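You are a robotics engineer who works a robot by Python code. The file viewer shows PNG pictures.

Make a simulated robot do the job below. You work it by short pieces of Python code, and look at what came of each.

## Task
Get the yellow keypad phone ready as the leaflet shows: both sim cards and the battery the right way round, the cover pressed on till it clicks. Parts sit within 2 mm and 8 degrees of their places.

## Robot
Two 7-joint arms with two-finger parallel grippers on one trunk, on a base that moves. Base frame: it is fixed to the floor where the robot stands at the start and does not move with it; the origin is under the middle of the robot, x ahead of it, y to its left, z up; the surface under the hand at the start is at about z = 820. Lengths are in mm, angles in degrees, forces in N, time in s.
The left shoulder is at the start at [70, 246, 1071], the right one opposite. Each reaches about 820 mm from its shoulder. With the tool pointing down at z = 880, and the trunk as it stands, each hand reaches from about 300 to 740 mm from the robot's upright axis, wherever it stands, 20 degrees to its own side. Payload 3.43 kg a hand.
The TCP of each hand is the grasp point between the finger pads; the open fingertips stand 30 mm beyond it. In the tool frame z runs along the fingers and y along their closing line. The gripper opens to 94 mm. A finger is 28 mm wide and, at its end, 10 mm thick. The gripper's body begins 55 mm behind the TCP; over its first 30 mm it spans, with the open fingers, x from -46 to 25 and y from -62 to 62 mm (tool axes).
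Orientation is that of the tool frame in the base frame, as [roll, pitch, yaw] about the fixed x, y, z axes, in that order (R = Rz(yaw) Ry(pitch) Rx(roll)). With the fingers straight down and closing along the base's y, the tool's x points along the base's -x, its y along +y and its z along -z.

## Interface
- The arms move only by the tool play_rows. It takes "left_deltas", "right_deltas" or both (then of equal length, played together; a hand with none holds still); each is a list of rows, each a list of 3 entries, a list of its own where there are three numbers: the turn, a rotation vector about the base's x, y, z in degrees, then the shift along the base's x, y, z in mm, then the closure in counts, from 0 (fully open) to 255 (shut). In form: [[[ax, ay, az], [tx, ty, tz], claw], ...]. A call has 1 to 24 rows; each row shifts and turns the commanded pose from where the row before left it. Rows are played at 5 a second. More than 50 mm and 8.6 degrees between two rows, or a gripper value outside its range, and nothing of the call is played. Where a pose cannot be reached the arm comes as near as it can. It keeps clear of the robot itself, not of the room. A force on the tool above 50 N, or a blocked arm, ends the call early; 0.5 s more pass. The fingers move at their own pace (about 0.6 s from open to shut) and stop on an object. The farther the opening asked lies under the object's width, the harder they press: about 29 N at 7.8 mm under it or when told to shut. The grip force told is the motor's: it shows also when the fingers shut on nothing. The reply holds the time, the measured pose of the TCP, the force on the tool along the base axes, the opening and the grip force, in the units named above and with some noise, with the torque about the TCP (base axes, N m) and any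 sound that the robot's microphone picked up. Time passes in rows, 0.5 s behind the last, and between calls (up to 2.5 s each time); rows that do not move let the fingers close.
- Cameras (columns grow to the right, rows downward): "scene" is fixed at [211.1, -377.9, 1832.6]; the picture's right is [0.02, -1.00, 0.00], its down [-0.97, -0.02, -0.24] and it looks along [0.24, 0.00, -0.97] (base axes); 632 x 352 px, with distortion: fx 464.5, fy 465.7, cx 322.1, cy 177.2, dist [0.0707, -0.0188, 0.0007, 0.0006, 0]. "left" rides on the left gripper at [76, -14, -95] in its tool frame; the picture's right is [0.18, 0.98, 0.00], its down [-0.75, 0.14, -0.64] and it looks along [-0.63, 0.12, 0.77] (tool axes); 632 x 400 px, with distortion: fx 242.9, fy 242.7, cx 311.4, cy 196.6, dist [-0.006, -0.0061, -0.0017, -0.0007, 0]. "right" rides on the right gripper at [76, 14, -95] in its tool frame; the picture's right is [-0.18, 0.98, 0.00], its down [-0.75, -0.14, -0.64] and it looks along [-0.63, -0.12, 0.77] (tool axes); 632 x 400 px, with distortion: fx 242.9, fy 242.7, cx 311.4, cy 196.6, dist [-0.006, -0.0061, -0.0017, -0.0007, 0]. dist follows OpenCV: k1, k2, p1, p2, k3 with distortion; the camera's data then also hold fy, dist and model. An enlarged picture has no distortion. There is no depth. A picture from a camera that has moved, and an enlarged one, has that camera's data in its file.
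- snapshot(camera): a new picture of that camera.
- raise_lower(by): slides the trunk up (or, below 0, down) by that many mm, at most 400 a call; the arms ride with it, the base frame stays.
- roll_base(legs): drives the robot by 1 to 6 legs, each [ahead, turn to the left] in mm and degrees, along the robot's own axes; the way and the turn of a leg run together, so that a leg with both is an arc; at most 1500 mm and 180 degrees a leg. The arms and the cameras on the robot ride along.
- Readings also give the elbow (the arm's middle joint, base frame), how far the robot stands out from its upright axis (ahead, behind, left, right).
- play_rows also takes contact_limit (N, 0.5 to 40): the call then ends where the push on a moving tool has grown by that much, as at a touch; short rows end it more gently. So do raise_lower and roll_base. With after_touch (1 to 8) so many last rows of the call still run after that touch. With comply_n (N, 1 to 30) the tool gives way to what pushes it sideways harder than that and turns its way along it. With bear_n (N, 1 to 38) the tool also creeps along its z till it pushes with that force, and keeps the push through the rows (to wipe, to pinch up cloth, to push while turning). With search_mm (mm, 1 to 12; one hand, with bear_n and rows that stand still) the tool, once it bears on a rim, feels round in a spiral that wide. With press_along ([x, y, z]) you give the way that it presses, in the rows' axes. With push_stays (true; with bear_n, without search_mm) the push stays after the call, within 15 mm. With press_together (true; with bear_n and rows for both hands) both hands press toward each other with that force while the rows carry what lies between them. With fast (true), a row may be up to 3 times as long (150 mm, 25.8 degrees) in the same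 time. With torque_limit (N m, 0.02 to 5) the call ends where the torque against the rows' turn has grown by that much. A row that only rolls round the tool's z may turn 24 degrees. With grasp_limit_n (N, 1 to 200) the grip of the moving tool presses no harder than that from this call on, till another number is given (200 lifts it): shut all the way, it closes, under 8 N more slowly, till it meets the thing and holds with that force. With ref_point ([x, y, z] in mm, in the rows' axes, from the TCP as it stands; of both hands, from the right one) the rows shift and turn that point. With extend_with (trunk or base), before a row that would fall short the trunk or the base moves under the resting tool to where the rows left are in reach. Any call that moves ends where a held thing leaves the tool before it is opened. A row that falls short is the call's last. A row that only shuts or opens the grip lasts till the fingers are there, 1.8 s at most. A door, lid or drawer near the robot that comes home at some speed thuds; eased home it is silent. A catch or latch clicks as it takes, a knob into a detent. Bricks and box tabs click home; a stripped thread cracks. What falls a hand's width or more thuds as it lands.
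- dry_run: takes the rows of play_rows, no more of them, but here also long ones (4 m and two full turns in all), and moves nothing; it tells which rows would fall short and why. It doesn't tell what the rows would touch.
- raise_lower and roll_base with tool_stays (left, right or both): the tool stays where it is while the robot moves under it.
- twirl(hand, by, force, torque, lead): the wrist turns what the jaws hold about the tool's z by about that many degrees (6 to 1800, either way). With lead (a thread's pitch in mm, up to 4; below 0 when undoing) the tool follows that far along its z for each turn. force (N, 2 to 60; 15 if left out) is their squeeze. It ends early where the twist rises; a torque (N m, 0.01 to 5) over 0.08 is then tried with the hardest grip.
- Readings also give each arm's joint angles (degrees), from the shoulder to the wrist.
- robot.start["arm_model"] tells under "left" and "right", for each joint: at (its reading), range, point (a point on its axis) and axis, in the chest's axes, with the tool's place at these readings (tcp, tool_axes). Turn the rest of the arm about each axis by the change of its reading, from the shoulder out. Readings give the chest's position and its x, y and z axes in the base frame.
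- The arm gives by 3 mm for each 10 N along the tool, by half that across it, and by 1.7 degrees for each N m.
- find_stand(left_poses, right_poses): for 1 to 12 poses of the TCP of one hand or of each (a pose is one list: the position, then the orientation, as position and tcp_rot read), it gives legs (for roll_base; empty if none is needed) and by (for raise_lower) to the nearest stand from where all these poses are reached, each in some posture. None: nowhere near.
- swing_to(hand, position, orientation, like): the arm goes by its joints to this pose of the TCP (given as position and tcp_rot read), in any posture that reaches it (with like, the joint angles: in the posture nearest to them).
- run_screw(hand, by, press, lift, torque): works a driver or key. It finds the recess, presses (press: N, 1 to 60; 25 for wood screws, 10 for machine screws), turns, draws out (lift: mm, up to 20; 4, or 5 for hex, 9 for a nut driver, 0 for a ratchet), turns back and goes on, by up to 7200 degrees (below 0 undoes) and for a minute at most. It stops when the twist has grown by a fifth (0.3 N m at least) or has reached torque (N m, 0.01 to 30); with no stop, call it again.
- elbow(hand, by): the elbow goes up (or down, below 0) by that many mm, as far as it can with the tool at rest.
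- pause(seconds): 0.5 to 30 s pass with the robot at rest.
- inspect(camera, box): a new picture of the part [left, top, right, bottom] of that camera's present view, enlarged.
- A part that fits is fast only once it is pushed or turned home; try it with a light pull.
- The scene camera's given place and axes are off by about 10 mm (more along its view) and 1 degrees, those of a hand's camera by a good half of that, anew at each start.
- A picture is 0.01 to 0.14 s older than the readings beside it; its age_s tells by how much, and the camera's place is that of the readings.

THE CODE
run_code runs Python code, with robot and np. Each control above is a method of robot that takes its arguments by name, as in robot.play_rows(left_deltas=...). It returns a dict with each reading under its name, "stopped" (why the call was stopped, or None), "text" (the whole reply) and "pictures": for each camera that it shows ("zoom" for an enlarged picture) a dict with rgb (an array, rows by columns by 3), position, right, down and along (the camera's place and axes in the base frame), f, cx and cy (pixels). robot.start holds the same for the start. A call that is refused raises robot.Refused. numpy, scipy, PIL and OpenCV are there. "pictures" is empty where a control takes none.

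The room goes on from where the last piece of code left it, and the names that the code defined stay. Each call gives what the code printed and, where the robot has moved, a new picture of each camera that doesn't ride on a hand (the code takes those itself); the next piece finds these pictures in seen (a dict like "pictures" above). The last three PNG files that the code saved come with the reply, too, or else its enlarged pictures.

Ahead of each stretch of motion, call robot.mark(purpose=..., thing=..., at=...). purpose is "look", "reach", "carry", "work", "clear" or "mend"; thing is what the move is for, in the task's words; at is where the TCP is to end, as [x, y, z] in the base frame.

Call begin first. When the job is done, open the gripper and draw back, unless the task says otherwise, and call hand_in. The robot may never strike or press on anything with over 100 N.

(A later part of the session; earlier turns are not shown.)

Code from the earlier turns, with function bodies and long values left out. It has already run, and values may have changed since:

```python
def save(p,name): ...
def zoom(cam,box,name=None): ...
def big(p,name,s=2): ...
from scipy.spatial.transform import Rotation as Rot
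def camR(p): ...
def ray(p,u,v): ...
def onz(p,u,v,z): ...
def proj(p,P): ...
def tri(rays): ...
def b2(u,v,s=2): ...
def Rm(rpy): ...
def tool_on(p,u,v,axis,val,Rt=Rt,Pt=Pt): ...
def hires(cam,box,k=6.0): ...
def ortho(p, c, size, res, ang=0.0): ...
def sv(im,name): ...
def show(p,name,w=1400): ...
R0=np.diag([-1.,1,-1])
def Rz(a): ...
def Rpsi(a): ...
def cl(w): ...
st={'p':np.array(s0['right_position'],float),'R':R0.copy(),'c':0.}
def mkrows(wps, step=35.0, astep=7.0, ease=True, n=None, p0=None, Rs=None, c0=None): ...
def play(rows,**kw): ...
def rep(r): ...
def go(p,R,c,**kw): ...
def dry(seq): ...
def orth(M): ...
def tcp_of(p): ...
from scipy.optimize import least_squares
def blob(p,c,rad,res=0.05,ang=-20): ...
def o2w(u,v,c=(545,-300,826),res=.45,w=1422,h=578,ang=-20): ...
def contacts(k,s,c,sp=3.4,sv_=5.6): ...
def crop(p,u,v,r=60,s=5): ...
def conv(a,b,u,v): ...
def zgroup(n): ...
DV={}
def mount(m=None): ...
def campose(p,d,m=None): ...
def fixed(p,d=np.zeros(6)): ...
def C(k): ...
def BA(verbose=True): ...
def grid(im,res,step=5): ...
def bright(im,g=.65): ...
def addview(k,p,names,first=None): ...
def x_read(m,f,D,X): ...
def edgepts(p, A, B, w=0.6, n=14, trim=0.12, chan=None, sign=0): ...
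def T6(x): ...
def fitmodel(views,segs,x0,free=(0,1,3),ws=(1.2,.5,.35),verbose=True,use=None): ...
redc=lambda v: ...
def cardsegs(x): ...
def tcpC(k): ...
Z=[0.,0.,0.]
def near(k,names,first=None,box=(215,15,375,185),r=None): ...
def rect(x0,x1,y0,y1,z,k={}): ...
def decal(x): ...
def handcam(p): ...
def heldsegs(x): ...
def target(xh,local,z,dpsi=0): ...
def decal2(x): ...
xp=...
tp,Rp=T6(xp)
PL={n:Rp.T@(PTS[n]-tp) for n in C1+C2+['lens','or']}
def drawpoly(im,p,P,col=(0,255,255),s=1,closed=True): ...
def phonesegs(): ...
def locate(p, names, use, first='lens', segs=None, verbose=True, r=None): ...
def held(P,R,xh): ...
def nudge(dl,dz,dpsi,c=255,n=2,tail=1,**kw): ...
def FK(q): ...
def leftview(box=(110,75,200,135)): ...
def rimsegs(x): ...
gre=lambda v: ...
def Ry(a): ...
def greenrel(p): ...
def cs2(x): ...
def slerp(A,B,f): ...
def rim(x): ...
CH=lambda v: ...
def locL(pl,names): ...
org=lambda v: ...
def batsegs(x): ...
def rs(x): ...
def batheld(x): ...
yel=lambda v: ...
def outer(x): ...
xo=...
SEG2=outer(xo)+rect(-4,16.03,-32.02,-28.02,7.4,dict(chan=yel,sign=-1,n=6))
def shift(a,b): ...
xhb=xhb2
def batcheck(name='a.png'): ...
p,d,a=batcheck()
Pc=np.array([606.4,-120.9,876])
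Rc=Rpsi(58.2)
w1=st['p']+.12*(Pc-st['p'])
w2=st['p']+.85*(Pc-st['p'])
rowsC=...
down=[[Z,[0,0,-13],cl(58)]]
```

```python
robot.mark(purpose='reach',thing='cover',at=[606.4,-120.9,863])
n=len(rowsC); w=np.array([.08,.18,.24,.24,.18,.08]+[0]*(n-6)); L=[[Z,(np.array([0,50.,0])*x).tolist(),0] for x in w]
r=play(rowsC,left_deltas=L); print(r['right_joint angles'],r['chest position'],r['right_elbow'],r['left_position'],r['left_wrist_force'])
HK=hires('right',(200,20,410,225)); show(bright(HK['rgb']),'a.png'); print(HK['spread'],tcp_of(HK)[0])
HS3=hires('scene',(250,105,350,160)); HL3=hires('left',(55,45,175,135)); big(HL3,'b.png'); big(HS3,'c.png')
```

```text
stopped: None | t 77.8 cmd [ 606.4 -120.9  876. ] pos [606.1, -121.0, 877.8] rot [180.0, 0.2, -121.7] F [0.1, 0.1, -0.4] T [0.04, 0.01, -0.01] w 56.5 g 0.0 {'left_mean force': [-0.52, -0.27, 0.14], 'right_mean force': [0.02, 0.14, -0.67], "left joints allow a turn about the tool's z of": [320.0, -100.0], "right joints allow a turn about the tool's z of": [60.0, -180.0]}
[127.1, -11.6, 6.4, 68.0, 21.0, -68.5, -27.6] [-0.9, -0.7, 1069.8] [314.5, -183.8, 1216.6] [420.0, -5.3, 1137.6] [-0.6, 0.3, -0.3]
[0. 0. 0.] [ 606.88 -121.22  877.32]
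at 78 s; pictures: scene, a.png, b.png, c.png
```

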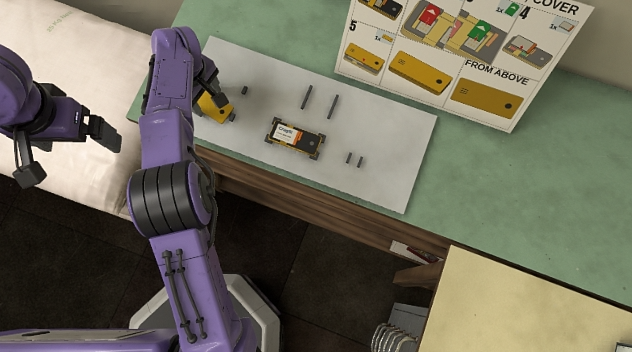

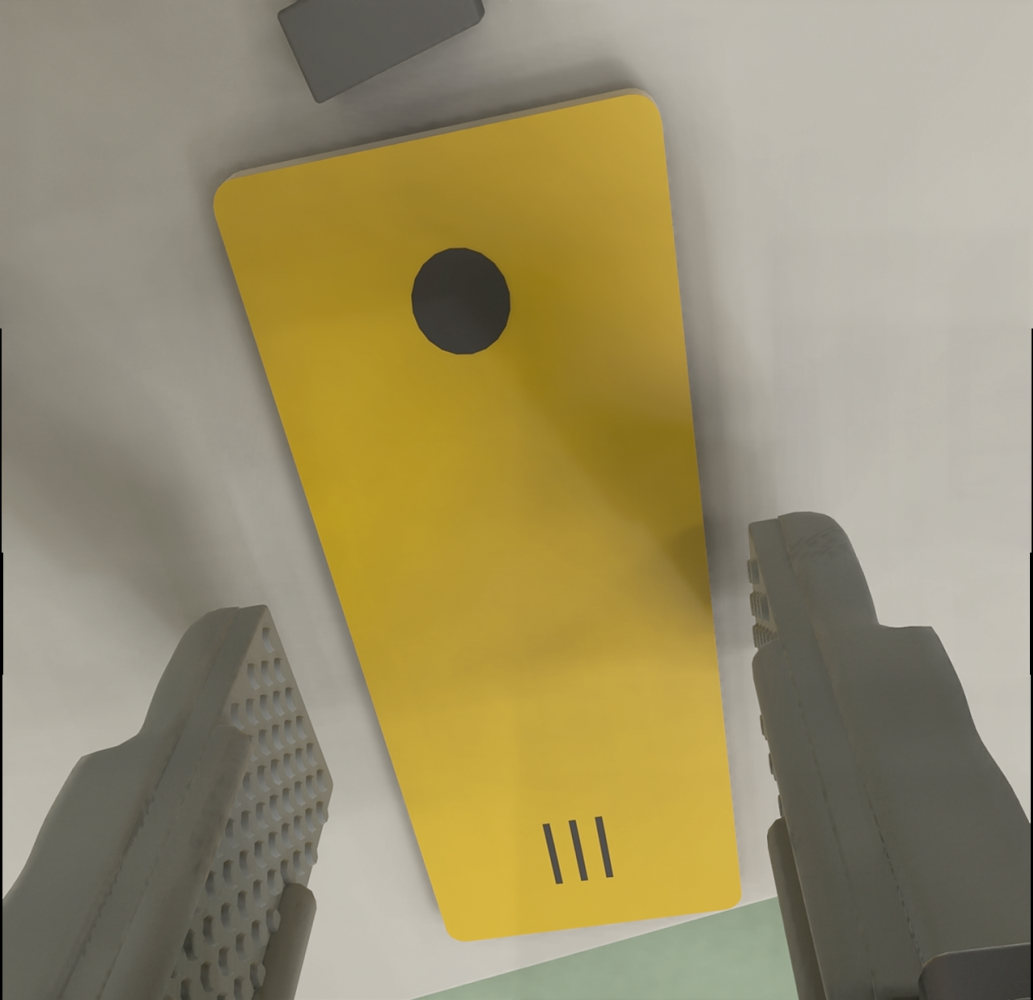

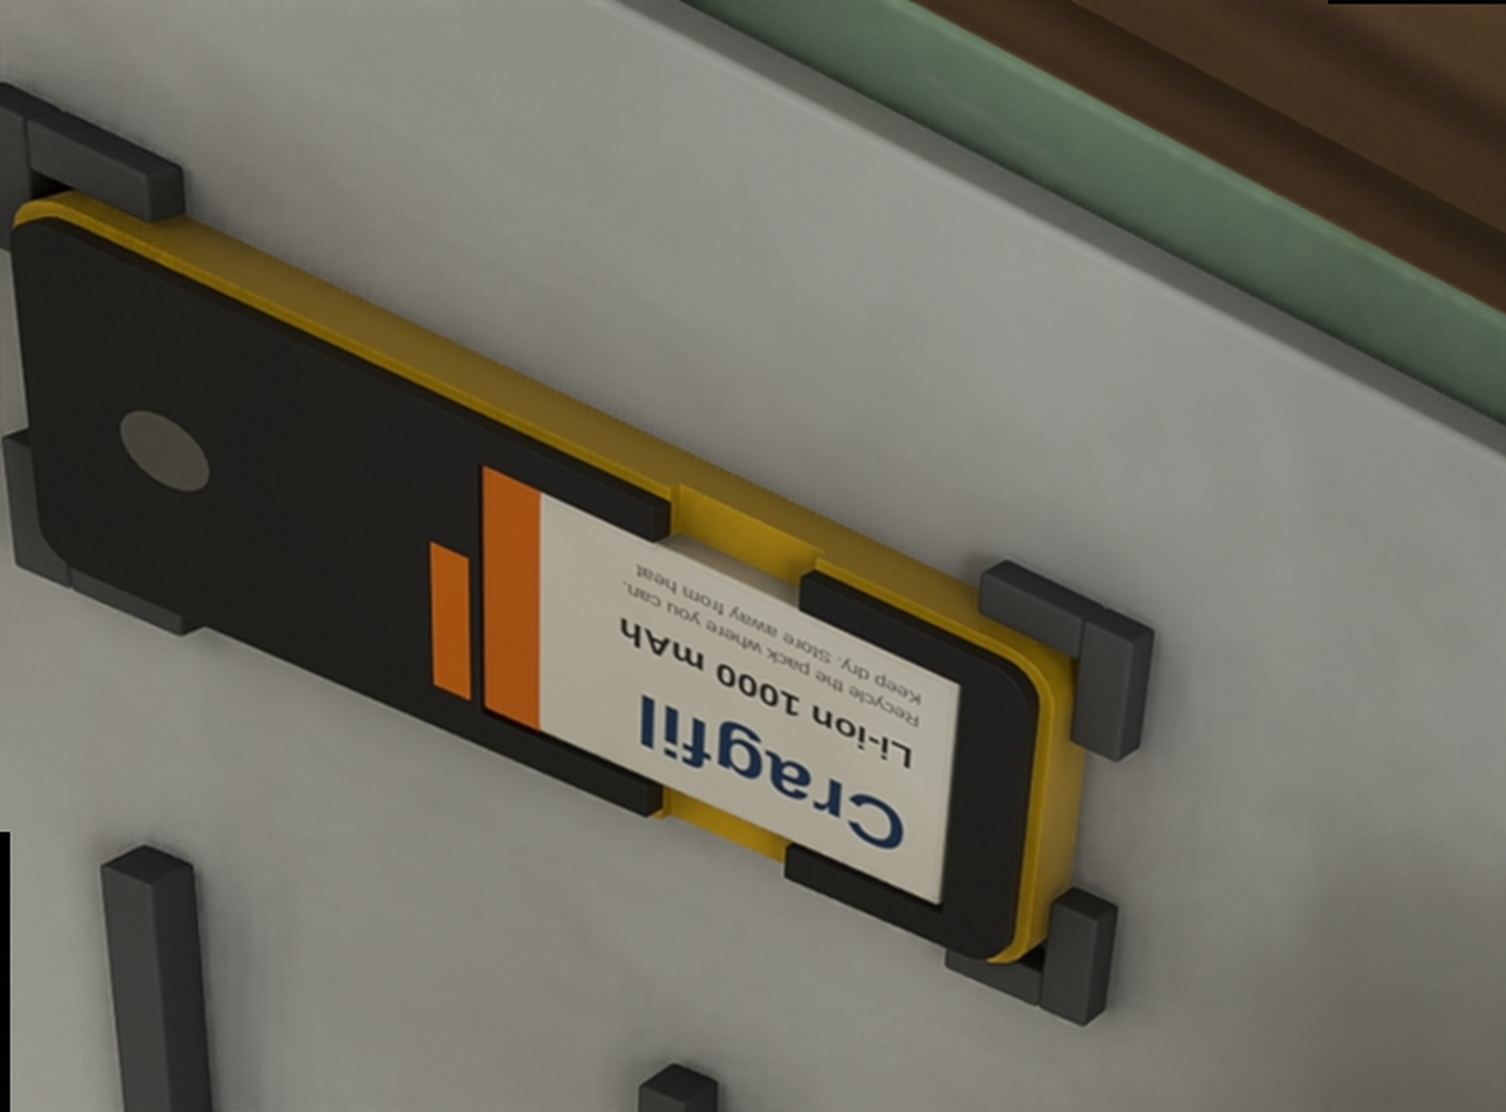

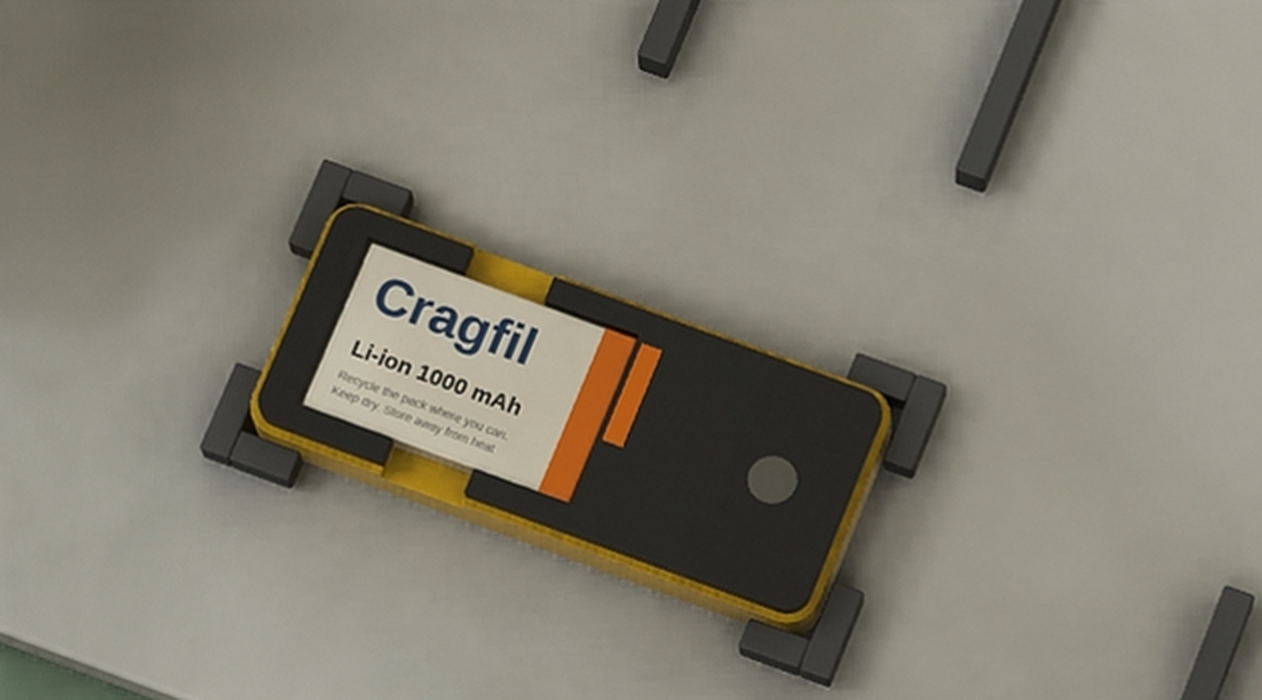

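```python
tp0,Rp0,xp0=tp.copy(),Rp.copy(),xp.copy()
qS3=fixed(HS3,DV['S'])
def ph(x): return outer(np.r_[x[:6],xo[6:]])+rect(-4,16.03,-32.02,-28.02,7.4,dict(chan=yel,sign=-1,n=6))+[((22.35,10,7.2),(22.35,29,7.2),dict(chan=yel,sign=1)),((-22.35,29,4.14),(-22.35,10,4.14),dict(chan=yel,sign=1))]
u=[[0,2,5,7,8,10,11,12]]
xa=fitmodel([C('S')],ph,xp0[:6],ws=(.5,.4),use=u); xb_=fitmodel([qS3],ph,xp0[:6],ws=(.7,.4),use=u)
xpn=xp0.copy(); xpn[:6]+=xb_-xa; print('phone moved',xb_-xa)
def brk(x):
    xp_,xm,ya,yb,z=x[6:11]; k=dict(sign=1,n=8)
    # outer top edges; right of A->B is outside (brighter mat)
    return [((xp_,yb+1,z),(xp_,yb+17,z),k),((xm,yb+17,z),(xm,yb+1,z),k),((13,yb,z),(xp_-1,yb,z),k),((xm+1,yb,z),(-13,yb,z),k),
            ((xp_,ya-17,z),(xp_,ya-1,z),k),((xm,ya-1,z),(xm,ya-17,z),k),((xp_-1,ya,z),(13,ya,z),k),((-13,ya,z),(xm+1,ya,z),k)]
ims=[grid(bright(ortho(q,tp0+Rp0@[0,-20,-.3],(136,68),.1,xp0[3])[0],.6),.1,5) for q in (C('R1'),qS3)]
sv(ims[0],'a.png'); sv(ims[1],'b.png')
def covsegs(x):
    W,L,h=x[6:9]; k=dict(chan=yel,sign=-1)
    return [((-51,-W,0),(-18,-W,0),k),((30,-W,0),(51,-W,0),k),((L,-19,0),(L,12,0),k),((-18,W,0),(-51,W,0),k),((-L,19,0),(-L,-19,0),k),((51,W,0),(20,W,0),k)]
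hc=handcam(HK); b1=blob(hc,onz(hc,461*HK['rgb'].shape[0]/1000,301*HK['rgb'].shape[0]/1000,-41),9); print(b1)
xc=fitmodel([hc],covsegs,list(b1[2]+[40,0,0])+[0,0,0,24,56,4.6],free=(0,1,2,3,4,5),ws=(1.,.5,.3))
```

```text
fit [ 532.92 -302.52  837.43  -19.92    0.      0.  ] [(0, 0, -0.28, 0.06), (0, 2, -0.18, 0.02), (0, 5, -0.06, 0.02), (0, 7, -0.13, 0.03), (0, 8, 0.25, 0.02), (0, 10, -0.0, 0.03), (0, 11, -0.19, 0.02), (0, 12, -0.16, 0.02)]
fit [ 532.58 -302.25  837.43  -19.87    0.      0.  ] [(0, 0, -0.33, 0.02), (0, 2, -0.23, 0.03), (0, 5, -0.03, 0.04), (0, 7, -0.04, 0.04), (0, 8, 0.17, 0.05), (0, 10, -0.11, 0.04), (0, 11, -0.33, 0.01), (0, 12, -0.27, 0.02)]
phone moved [-0.34  0.27  0.    0.05  0.    0.  ]
(array([569.51, 373.48]), np.float64(96.17000000000002), array([-40.18,   0.57, -41.  ]))
fit [ -0.26   0.48 -40.96  -0.16  -0.11   0.03  24.    56.     4.6 ] [(0, 0, -0.01, 0.04), (0, 1, 0.05, 0.02), (0, 2, 0.0, 0.05), (0, 3, 0.0, 0.05), (0, 4, 0.0, 0.03), (0, 5, 0.04, 0.03)]
at 78 s; pictures: a.png, b.png
```

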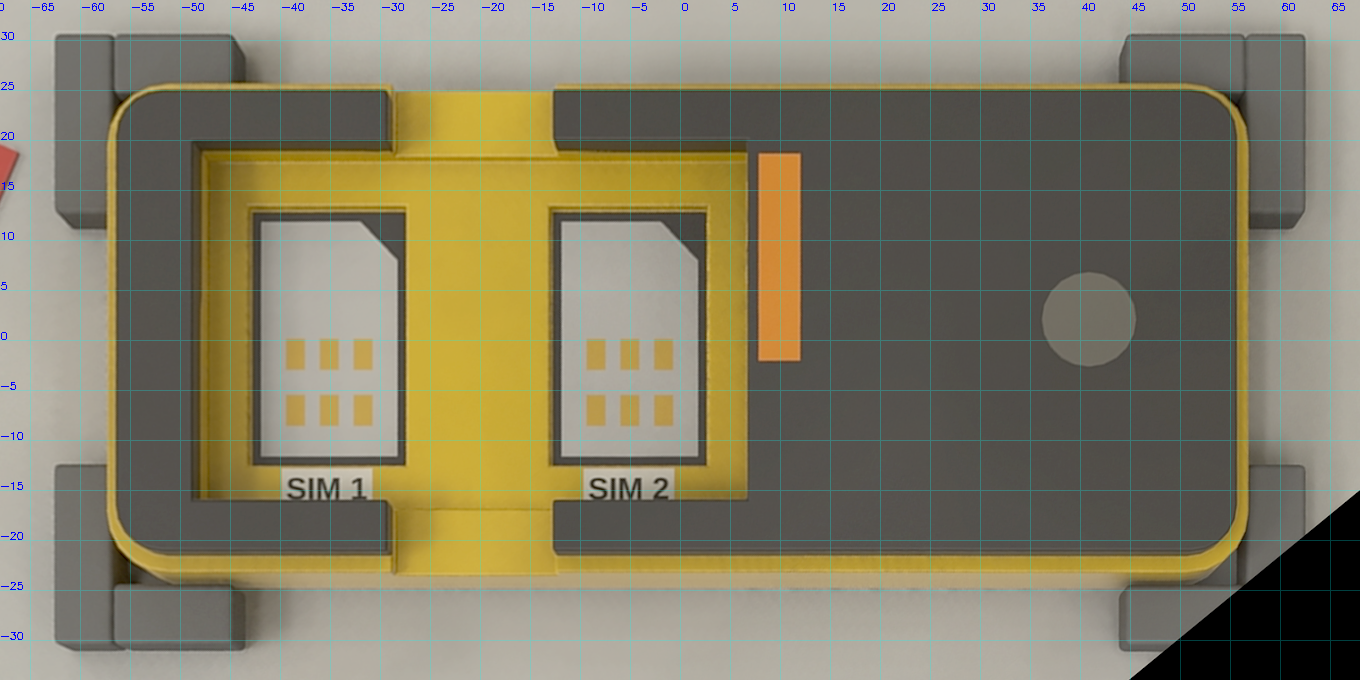

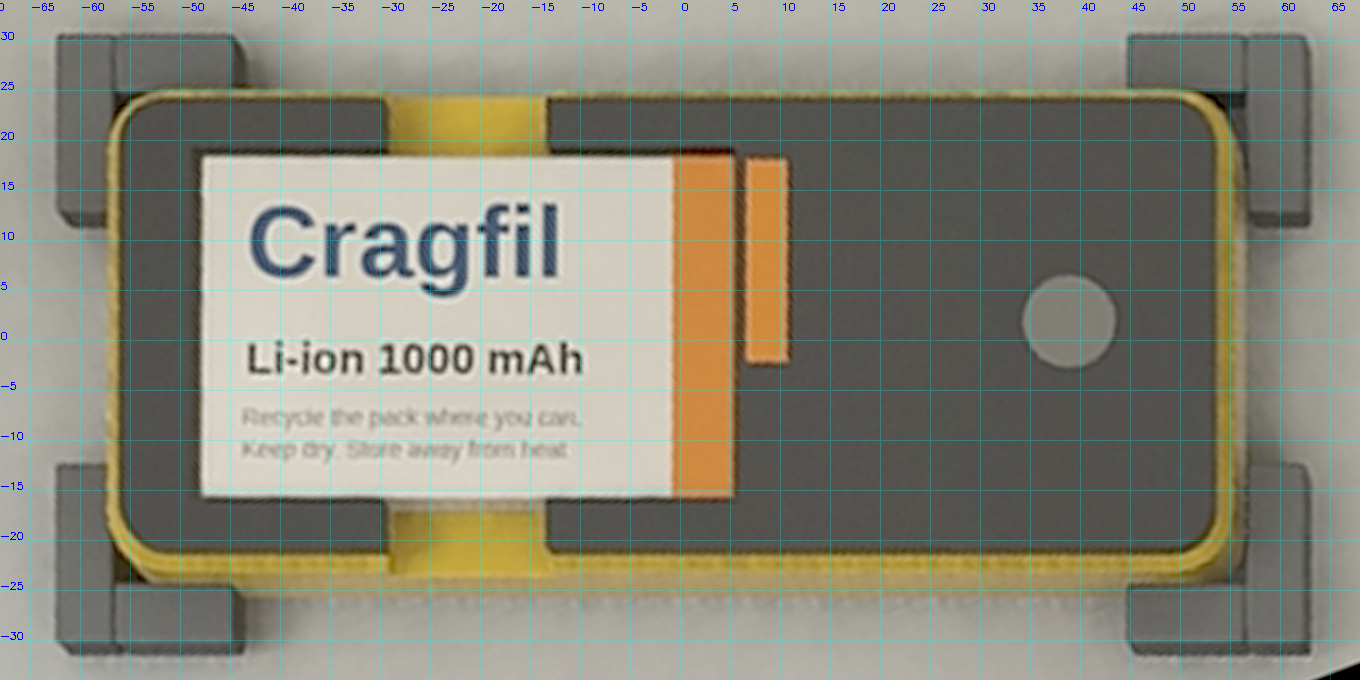

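```python
c=cl(56); h=Rz(58.2)@[-.26,.48,0]
r=play([[Z,[h[0],h[1],-5],c],[Z,[0,0,-5],c],[Z,[0,0,-3],c],[Z,[0,0,-1.3],c],[Z,Z,c],[Z,Z,c]],contact_limit=4)
p=hires('right',(215,25,400,225)); xc2=fitmodel([handcam(p)],covsegs,[0,0,-26.5]+list(xc[3:]),free=(0,1,2,3,5),ws=(1.8,.6,.3)); show(bright(p['rgb']),'a.png',800)
if xc2[2]>-27.2:
    r=play([[Z,Z,255]],grasp_limit_n=14)
    HK2=hires('right',(215,25,400,225)); xhc=fitmodel([handcam(HK2)],covsegs,[xc2[0],0]+list(xc2[2:]),free=range(6),ws=(1.2,.5,.3),use=[range(5)]); show(bright(HK2['rgb']),'a.png')
```

```text
stopped: None | t 79.1 cmd [ 605.86 -120.87  861.7 ] pos [606.4, -121.8, 862.5] rot [-179.9, 0.0, -121.7] F [0.2, -0.2, 0.2] T [-0.01, -0.01, 0.02] w 56.5 g 0.0 {'left_mean force': [0.15, -0.55, 0.39], 'right_mean force': [-0.05, -0.19, -0.04], "right joints allow a turn about the tool's z of": [60.0, -180.0]}
fit [  0.17   0.36 -25.83  -0.15  -0.11  -0.    24.    56.     4.6 ] [(0, 0, -0.0, 0.04), (0, 1, 0.01, 0.03), (0, 2, -0.02, 0.04), (0, 3, 0.01, 0.07), (0, 4, 0.0, 0.05), (0, 5, 0.01, 0.04)]
stopped: None | t 79.9 cmd [ 605.86 -120.87  861.7 ] pos [606.5, -121.8, 862.3] rot [179.9, 0.0, -121.5] F [0.2, -0.6, 0.1] T [0.02, 0.0, -0.03] w 47.4 g 13.9 {'left_mean force': [-0.24, -0.09, 0.05], 'right_mean force': [0.07, 0.19, 0.06], "right joints allow a turn about the tool's z of": [60.0, -180.0]}
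fit [  0.08   0.03 -25.56   0.16  -0.05   0.03  24.    56.     4.6 ] [(0, 0, 0.0, 0.03), (0, 1, 0.02, 0.02), (0, 2, -0.01, 0.03), (0, 3, -0.01, 0.06), (0, 4, 0.0, 0.05)]
at 80 s; pictures: scene, a.png
```

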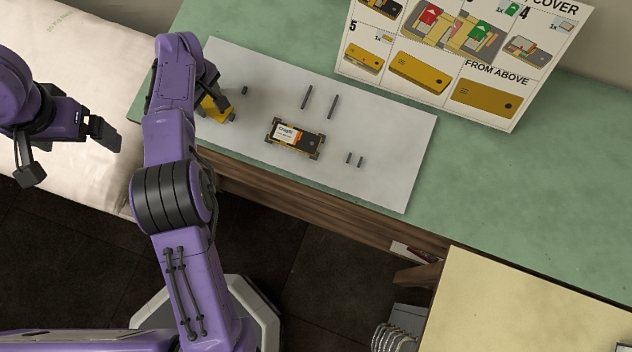

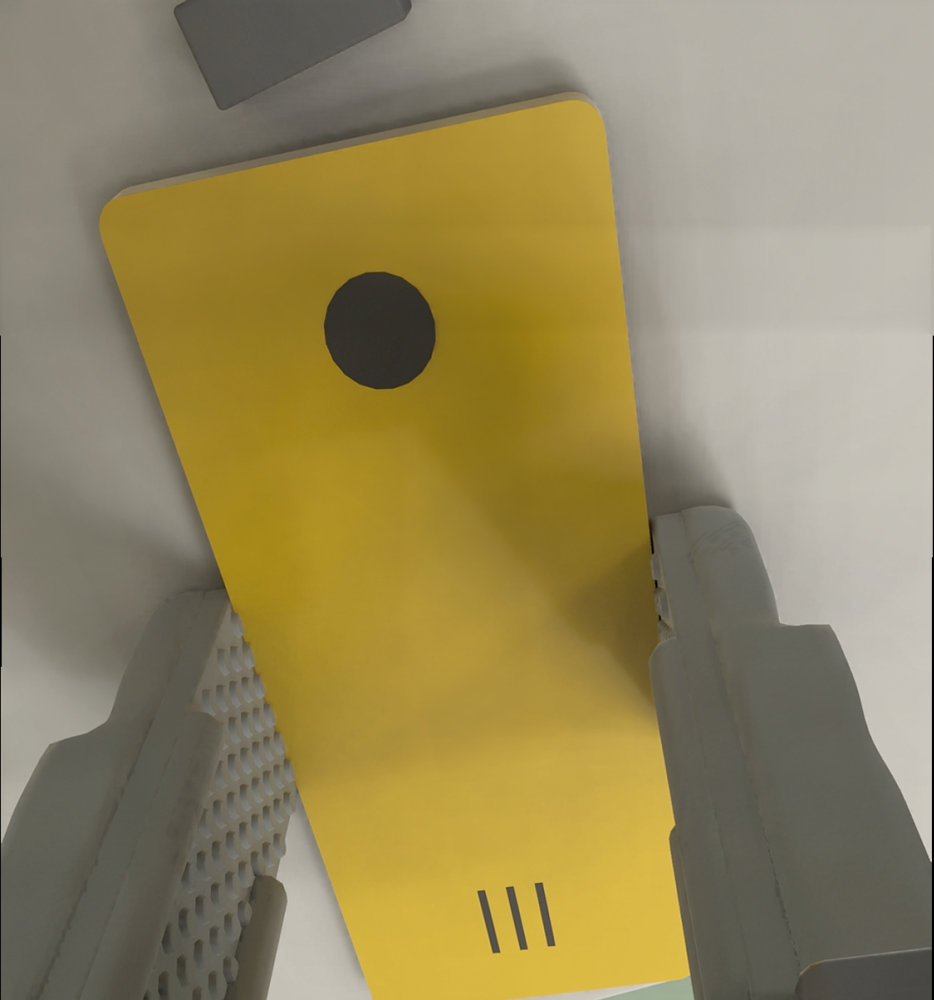

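```python
xk=fitmodel([C('R1'),qS3,C('R2'),C('R3')],brk,list(xp0[:6])+[30.5,-30.5,42.5,-82.5,-.3],free=(6,7,8,9,10),ws=(.4,.3),use=[[0,2,4,6,7],[0,4,6,7],[4,5,6,7],[4,5,6,7]])
xp=xpn; tp,Rp=T6(xp)
SEGK=[(Rp.T@(tp0+Rp0@A-tp),Rp.T@(tp0+Rp0@B-tp),k) for A,B,k in brk(xk)]
psi=xp[3]+90-xhc[3]; Pg=tp+Rp@[0,-20,0]-Rz(psi)@np.r_[xhc[:2],0]; Pg[2]=877.5; print(Pg,psi)
robot.mark(purpose='carry',thing='cover',at=[Pg[0],Pg[1],872])
Pg+=[-.9,.5,0]; Rb=Rpsi(psi+.05)
w0=st['p']+[0,0,18]; w1=st['p']+.14*(Pg-st['p']); w1[2]=897; w2=st['p']+.88*(Pg-st['p']); w2[2]=895
r=play(mkrows([(w0,st['R'],255),(w1,slerp(st['R'],Rb,.12),255),(w2,slerp(st['R'],Rb,.9),255),(Pg,Rb,255)],step=22)+[[Z,Z,255]]*4); print(r['right_joint angles'],r['chest position'])
HK3=hires('right',(195,10,400,225)); show(bright(HK3['rgb']),'a.png'); print(HK3['spread'])
big(zoom('left',[50,55,165,130]),'c.png')
```

```text
fit [ 532.95 -302.47  837.43  -19.89    0.      0.     30.64  -30.47   42.54  -82.6    -0.42] [(0, 0, 0.26, 0.08), (0, 2, -0.0, 0.07), (0, 4, 0.07, 0.09), (0, 6, 0.19, 0.02), (0, 7, 0.35, 0.01), (1, 0, 0.18, 0.07), (1, 4, 0.14, 0.09), (1, 6, -0.21, 0.02), (1, 7, -0.09, 0.04), (2, 4, -0.04, 0.14), (2, 5, -0.18, 0.19), (2, 6, -0.28, 0.09), (2, 7, -0.23, 0.06), (3, 4, -0.13, 0.12), (3, 5, 0.26, 0.23), (3, 6, 0.38, 0.04), (3, 7, -0.01, 0.04)]
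[ 525.82 -321.09  877.5 ] 70.00337704412445
stopped: None | t 84.0 cmd [ 524.92 -320.59  877.5 ] pos [528.3, -318.9, 878.9] rot [-180.0, 0.1, -109.9] F [-0.1, -0.6, -1.8] T [0.0, -0.01, 0.0] w 47.4 g 14.2 {'left_mean force': [-0.37, -0.03, 0.05], 'right_mean force': [-0.17, -0.18, -0.04], "right joints allow a turn about the tool's z of": [180.0, -160.0]}
[142.6, 10.2, -3.7, 96.0, 6.4, -53.7, -59.5] [-0.8, -0.7, 1069.8]
[0. 0. 0.]
at 84 s; pictures: scene, a.png, c.png
```

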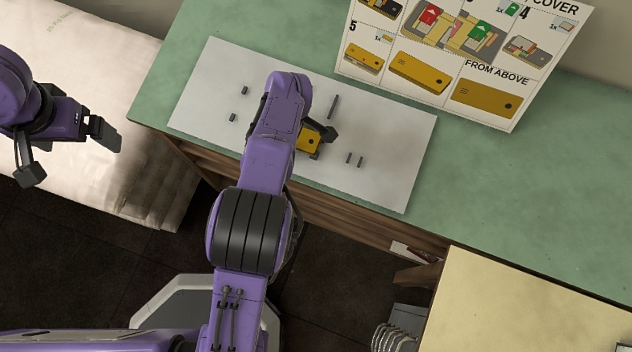

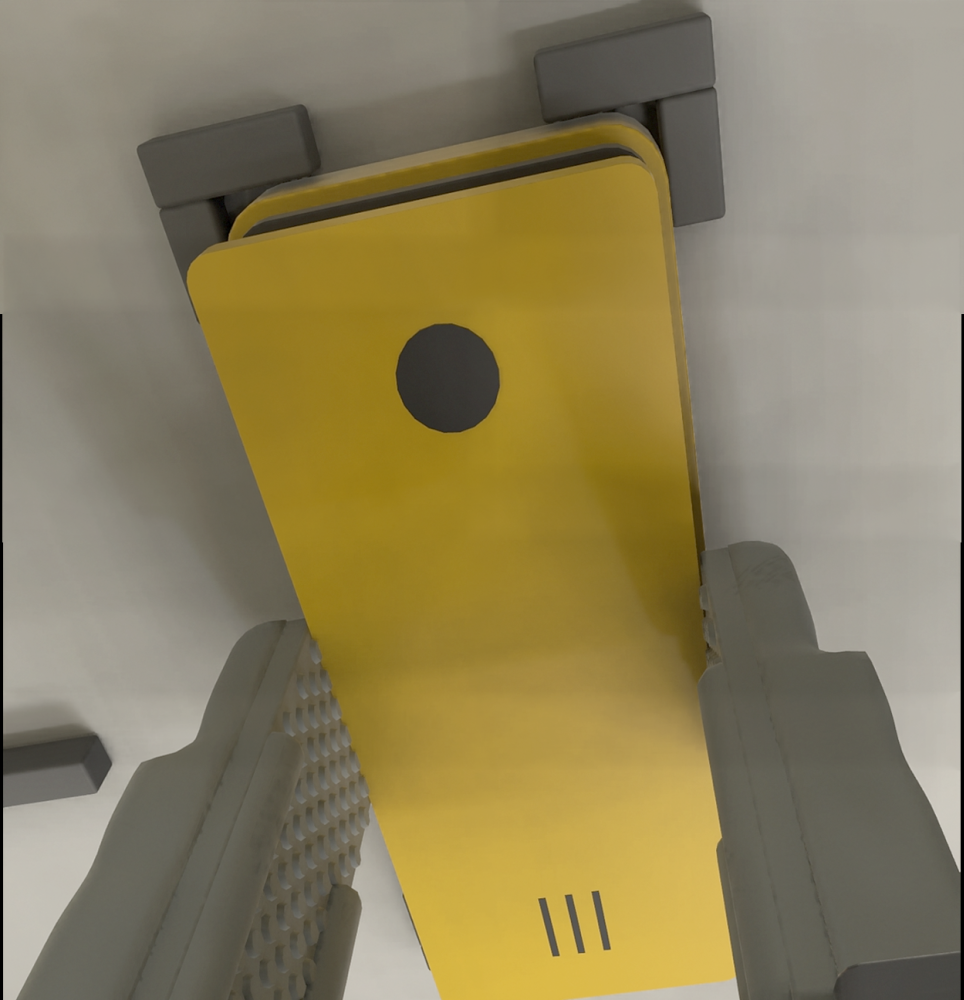

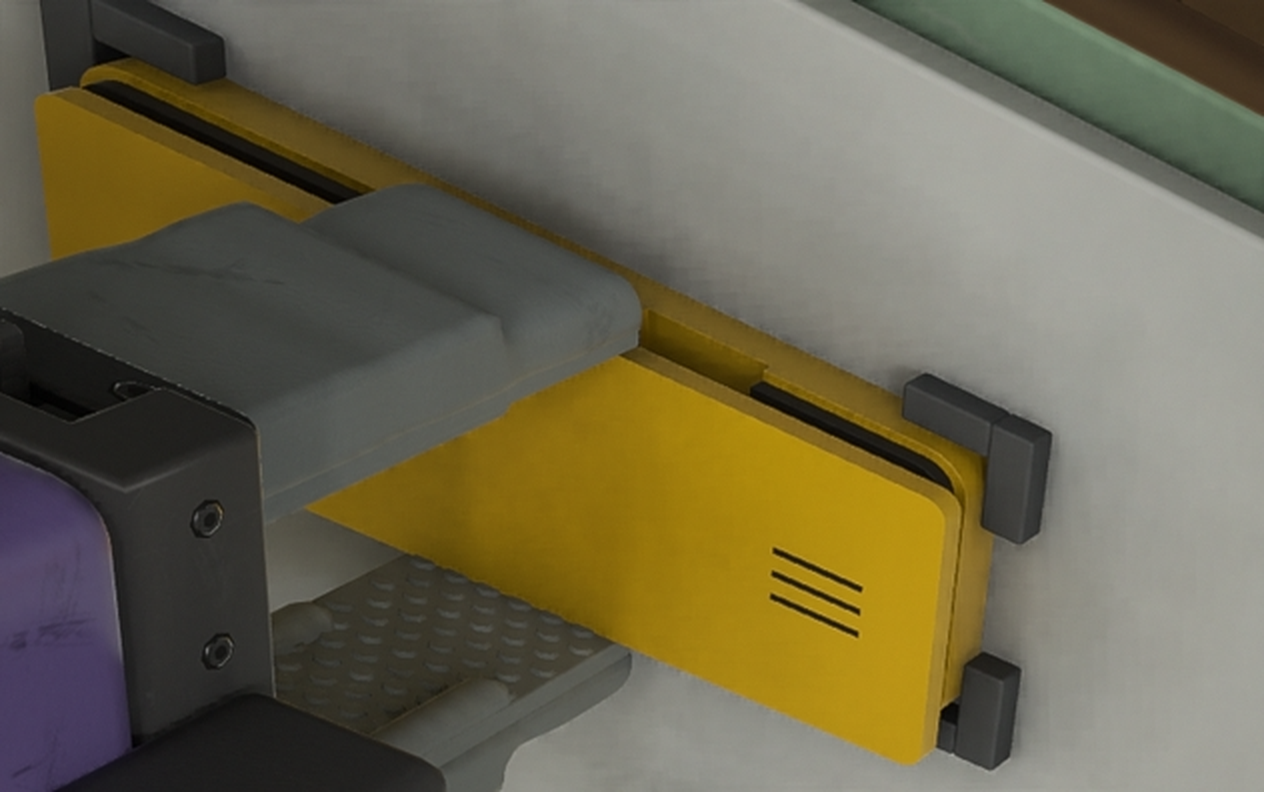

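```python
def o2n(A): return Rp.T@(tp0+Rp0@np.array(A,float)-tp)
k=dict(sign=1,n=8); xP,xM,ya,yb,zk=30.58,-30.47,42.54,-82.55,-.35
SEG3=[(o2n((xP,yb+.5,zk)),o2n((xP,yb+12,zk)),k),(o2n((xM,yb+17,zk)),o2n((xM,yb+1,zk)),k),(o2n((13,yb,-5.7)),o2n((xP-1,yb,-5.7)),k),(o2n((xM+1,yb,-5.7)),o2n((-13,yb,-5.7)),k),
      ((-16,-74.38,4.14),(16,-74.38,4.14),dict(chan=yel,sign=1)),((-24.02,-36,4.0),(-24.02,-62,4.0),dict(chan=lambda v:v[:,2],sign=1))]
def loc3(p,use,d0=None):
    best=None
    # coarse search of the bracket edges
    q=fixed(p); e=[np.median(edgepts(q,tp+Rp@SEG3[i][0],tp+Rp@SEG3[i][1],2.5,**SEG3[i][2])[:,2]) for i in (1,2,3)]
    d=np.zeros(6); d[:3]=Rp@[e[0],(e[1]+e[2])/2,0]
    for w in (.7,.4,.3):
        q=fixed(p,d); E=[]
        for si in use:
            A,B,kw=SEG3[si]; A=tp+Rp@A; B=tp+Rp@B; ee=edgepts(q,A,B,w,**kw)
            if len(ee)>1: E.append((A,B,ee[:,:2],si))
        def res(d,det=False):
            q=fixed(p,d); o=[d/np.r_[[.9]*3,[.08]*3]]
            for A,B,uv,si in E:
                a,b=proj(q,np.array([A,B])); t=(b-a)/np.linalg.norm(b-a); o.append((uv-a)@[-t[1],t[0]]/.6)
            return o if det else np.concatenate(o)
        d=least_squares(res,d,loss='cauchy',f_scale=3).x
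    P,R=tcp_of(p); P=P+d[:3]; R=Rot.from_rotvec(d[3:],degrees=True).as_matrix()@R
    print('d',d,'res',[round(float(np.median(x)*.6),1) for x in res(d,True)[1:]],'TCP',P,Rot.from_matrix(R@R0.T).as_euler('xyz',degrees=True)); return d,P,R
d,P_,R_=loc3(HK3,range(6))
xhc2=fitmodel([handcam(HK3)],covsegs,xhc,free=range(6),ws=(.3,.3),use=[[0,1,2,3,4]])
held(P_,R_,xhc); held(P_,R_,xhc2)
# left camera, located on the uncovered phone
HL3c=HL3
def locLe(pl,segs,d):
    for w in (2.,.7,.5):
        q=fixed(pl,d); E=[]
        for A,B,kw in segs:
            A=tp+Rp@A; B=tp+Rp@B; ee=edgepts(q,A,B,w,**kw)
            if len(ee)>1: E.append((A,B,ee[:,:2]))
        def res(e,det=False):
            q=fixed(pl,e); o=[(e-DV['L'])/np.r_[[.9]*3,[.12]*3]]
            for A,B,uv in E:
                a,b=proj(q,np.array([A,B])); t=(b-a)/np.linalg.norm(b-a); o.append((uv-a)@[-t[1],t[0]]/.4)
            return o if det else np.concatenate(o)
        d=least_squares(res,d,loss='cauchy',f_scale=3).x
    print('L',d,[round(float(np.median(x)*.4),1) for x in res(d,True)[1:]]); return fixed(pl,d)
SEGL=[(o2n((xM,ya-1,-5.7)),o2n((xM,ya-17,-5.7)),k),(o2n((-13,ya,-5.7)),o2n((xM+1,ya,-5.7)),k),(o2n((xP-1,ya,-5.7)),o2n((13,ya,-5.7)),k),(o2n((xM,yb+17,-5.7)),o2n((xM,yb+2,-5.7)),k),(o2n((xP,ya-6,zk)),o2n((xP,ya-.5,zk)),dict(sign=1,n=4))]
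qq=locLe(HL3,SEGL,DV['L'].copy()); print('check lens',Rp.T@(blob(qq,tp+Rp@PL['lens'],8)[2]-tp),Rp.T@(blob(qq,tp+Rp@PL['or'],14)[2]-tp))
def leftcover(z):
    pl=locLe(hires('left',(50,50,155,128)),SEGL,DV['L'].copy()); 
    im,P=ortho(pl,tp+Rp@[0,20,z],(24,20),.05,xp[3]); m=im[...,0]<.55*np.median(im[...,0]); print('grille by left cam',Rp.T@(P[m].mean(0)-tp),m.sum()*.0025); return pl
a,e=held(P_,R_,xhc); pl=leftcover(a[2])
sv(grid(bright(ortho(fixed(HK3,d),tp+Rp@[0,-62,4.1],(70,50),.06,xp[3]+90)[0]),.06,2),'a.png')
```

```text
d [ 1.04  1.31 -0.92 -0.13  0.05 -0.03] res [0.2, 0.0, -1.3, 0.2, 0.0] TCP [ 528.48 -318.28  877.56] [-0.1   0.02 69.92]
fit [  0.06   0.03 -25.54   0.14  -0.09   0.06  24.    56.     4.6 ] [(0, 0, -0.0, 0.03), (0, 1, 0.02, 0.07), (0, 2, -0.01, 0.03), (0, 3, 0.0, 0.06), (0, 4, -0.0, 0.06)]
held in phone [  1.6  -16.46  14.57] [-0.15  0.05 89.92]
held in phone [  1.59 -16.49  14.58] [-0.19  0.08 89.9 ]
L [ 6.    2.05 -4.49  0.01 -0.27 -0.48] [-0.0, -0.0, 0.0, 0.0, -0.0]
check lens [ -0.34 -59.69   7.41] [  5.71 -29.74   7.4 ]
held in phone [  1.6  -16.46  14.57] [-0.15  0.05 89.92]
L [ 5.85  2.01 -4.2   0.02 -0.27 -0.47] [-0.0, 0.0, -0.0, -0.0, -0.2]
grille by left cam [ 1.47 22.22 14.57] 34.945
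at 84 s; pictures: a.png
```

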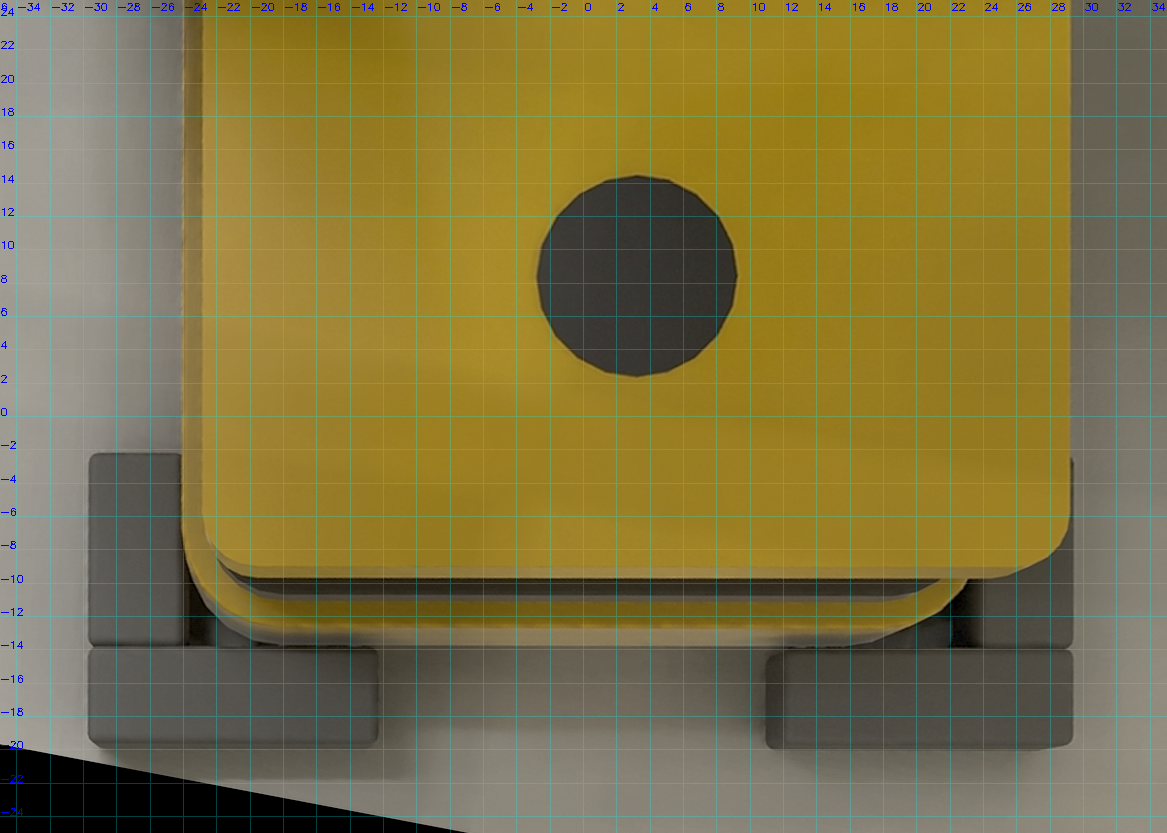

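```python
def loc3(p,use,cy=2,verbose=True):
    d=np.zeros(6)
    for it in range(2):
        q=fixed(p,d); e=[np.median(edgepts(q,tp+Rp@SEG3[i][0],tp+Rp@SEG3[i][1],2.6,**SEG3[i][2])[:,2]) for i in (1,cy)]
        sg=np.sign(SEG3[cy][1][0]-SEG3[cy][0][0]); d[:3]+=Rp@[e[0],sg*e[1],0]
    for w in (.6,.4,.3):
        q=fixed(p,d); E=[]
        for si in use:
            A,B,kw=SEG3[si]; A=tp+Rp@A; B=tp+Rp@B; ee=edgepts(q,A,B,w,**kw)
            if len(ee)>1: E.append((A,B,ee[:,:2],si))
        def res(d,det=False):
            q=fixed(p,d); o=[d/np.r_[[.9]*3,[.08]*3]]
            for A,B,uv,si in E:
                a,b=proj(q,np.array([A,B])); t=(b-a)/np.linalg.norm(b-a); o.append((uv-a)@[-t[1],t[0]]/.6)
            return o if det else np.concatenate(o)
        d=least_squares(res,d,loss='cauchy',f_scale=3).x
    P,R=tcp_of(p); P=P+d[:3]; R=Rot.from_rotvec(d[3:],degrees=True).as_matrix()@R
    print('d',d,'res',[(e[3],round(float(np.median(x)*.6),1)) for e,x in zip(E,res(d,True)[1:])],'TCP',P,Rot.from_matrix(R@R0.T).as_euler('xyz',degrees=True)); return d,P,R
d,P_,R_=loc3(HK3,[0,1,4,5],cy=4); held(P_,R_,xhc)
q=fixed(HK3,d)
SEG3=SEG3[:6]+[(o2n((-25.5,-63.5,zk)),o2n((-30,-63.5,zk)),dict(sign=1,n=5))]
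for i in (2,3,6):
    A,B,kw=SEG3[i]; e=edgepts(q,tp+Rp@A,tp+Rp@B,.8,**kw)[:,2]; print(i,e)
    nr=np.cross((B-A)/np.linalg.norm(B-A),[0,0,1]); SEG3[i]=(A+np.median(e)*nr,B+np.median(e)*nr,kw)
d,P_,R_=loc3(HK3,[0,1,2,3,6],cy=6); held(P_,R_,xhc)
sv(grid(bright(ortho(fixed(HK3,d),tp+Rp@[0,-62,4.1],(70,50),.06,xp[3]+90)[0]),.06,2),'a.png')
```

```text
d [ 0.55  0.05 -0.83  0.01  0.02  0.03] res [(0, 0.1), (1, -0.1), (4, 0.1), (5, 0.1)] TCP [ 527.99 -319.54  877.65] [-0.08 -0.12 69.98]
held in phone [  1.55 -17.75  14.66] [-0.13 -0.09 89.97]
2 [-0.02 -0.03 -0.02 -0.03 -0.02 -0.02 -0.02 -0.02]
3 [-0.37 -0.04 -0.04 -0.04 -0.04 -0.04 -0.04 -0.03]
6 [-0.3  -0.06 -0.34 -0.67]
d [ 0.5   0.06 -0.82  0.01 -0.02  0.04] res [(0, 0.0), (1, 0.0), (2, -0.0), (3, 0.1), (6, 0.1)] TCP [ 527.94 -319.53  877.66] [-0.12 -0.13 69.99]
held in phone [  1.52 -17.75  14.67] [-0.17 -0.1  89.98]
at 84 s; pictures: a.png
```

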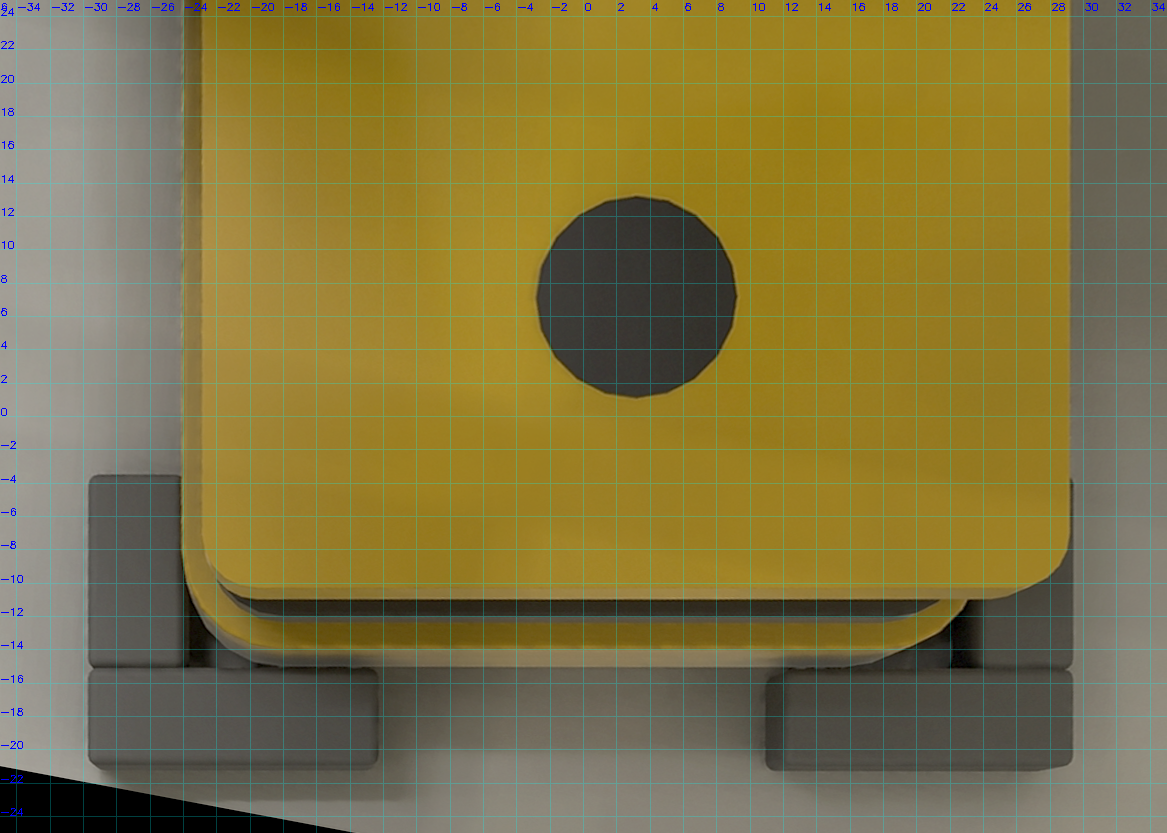

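```python
SEG3[6]=(o2n((-25.5,-64.35,zk)),o2n((-30,-64.35,zk)),dict(sign=1,n=5))
A,B,kw=SEG3[6]; e=edgepts(q,tp+Rp@A,tp+Rp@B,.8,**kw)[:,2]; print(e); nr=np.cross((B-A)/np.linalg.norm(B-A),[0,0,1]); SEG3[6]=(A+np.median(e)*nr,B+np.median(e)*nr,kw)
SEG3[0]=(o2n((xP,yb+.5,zk)),o2n((xP,yb+5.5,zk)),dict(sign=1,n=8))
def covcheck(left=False):
    p=hires('right',(205,10,365,70)); d,P_,R_=loc3(p,[0,1,2,3,6],cy=6); a,e=held(P_,R_,xhc); print(p['spread'])
    sv(grid(bright(ortho(fixed(p,d),tp+Rp@[0,-72,4.1],(70,28),.06,xp[3]+90)[0]),.06,2),'a.png')
    if left: leftcover(a[2])
    return a,e
r=play([[Z,[-1.5,-1.0,-1.7],255]]+[[Z,Z,255]]*4)
a,e=covcheck(True)
```

```text
[-0.14 -0.14 -0.14 -0.14 -0.14]
stopped: None | t 85.1 cmd [ 523.42 -321.59  875.8 ] pos [526.3, -319.2, 877.2] rot [-180.0, 0.0, -109.9] F [-0.7, -1.0, 0.6] T [0.02, 0.01, 0.0] w 47.4 g 13.7 {'left_mean force': [-0.17, 0.35, 0.1], 'right_mean force': [0.16, -0.01, 0.07], "right joints allow a turn about the tool's z of": [180.0, -160.0]}
d [-1.11 -0.27 -0.51  0.   -0.01  0.06] res [(0, -0.0), (1, -0.0), (2, 0.0), (3, 0.0), (6, 0.1)] TCP [ 525.41 -320.67  876.03] [-0.17 -0.16 69.95]
held in phone [ -0.45 -19.67  13.04] [-0.22 -0.13 89.95]
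[0. 0. 0.]
L [ 5.87  1.99 -4.23  0.02 -0.27 -0.46] [-0.0, 0.0, -0.0, 0.0, -0.2]
grille by left cam [-0.6  20.39 13.04] 35.315
at 85 s; pictures: scene, a.png
```

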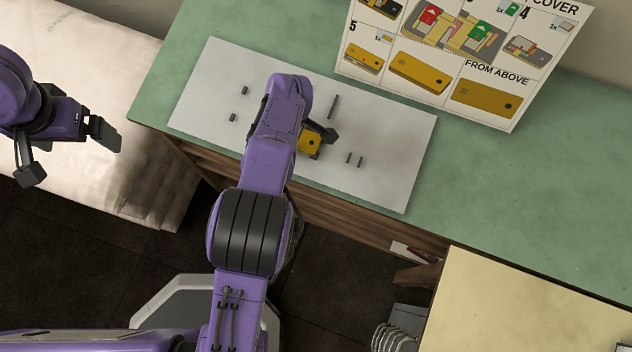

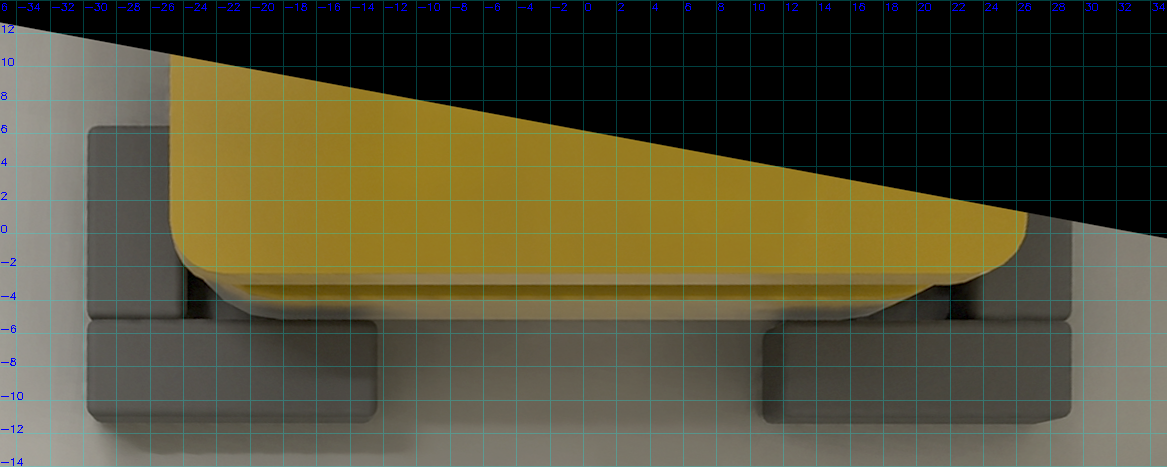

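```python
r=play([[Z,[.05,-.15,-.8],255]]+[[Z,[0,0,-.7],255]]*6+[[Z,Z,255]]*2,contact_limit=5)
a,e=covcheck(True)
big(zoom('left',[50,55,165,130]),'c.png')
```

```text
stopped: None | t 87.1 cmd [ 523.47 -321.74  870.8 ] pos [524.4, -322.3, 873.3] rot [-180.0, 0.0, -109.9] F [-0.5, 0.0, 2.5] T [0.0, 0.01, 0.03] w 47.4 g 13.7 {'left_mean force': [0.41, -0.01, -0.25], 'right_mean force': [-0.04, -0.42, 2.56], "right joints allow a turn about the tool's z of": [180.0, -160.0]}
numpy/_core/fromnumeric.py:3860: RuntimeWarning: Mean of empty slice.
  return _methods._mean(a, axis=axis, dtype=dtype,
numpy/_core/_methods.py:144: RuntimeWarning: invalid value encountered in scalar divide
  ret = ret.dtype.type(ret / rcount)
Traceback (most recent call last):
  File "code81", line 3, in <module>
    a,e=covcheck(True)
        ~~~~~~~~^^^^^^
  File "code80", line 6, in covcheck
    p=hires('right',(205,10,365,70)); d,P_,R_=loc3(p,[0,1,2,3,6],cy=6); a,e=held(P_,R_,xhc); print(p['spread'])
                                              ~~~~^^^^^^^^^^^^^^^^^^^^
  File "code79", line 17, in loc3
    d=least_squares(res,d,loss='cauchy',f_scale=3).x
      ~~~~~~~~~~~~~^^^^^^^^^^^^^^^^^^^^^^^^^^^^^^^
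ValueError: Initial guess is outside of provided bounds
at 87 s; pictures: scene, 522_zoom.png, 523_zoom.png
```

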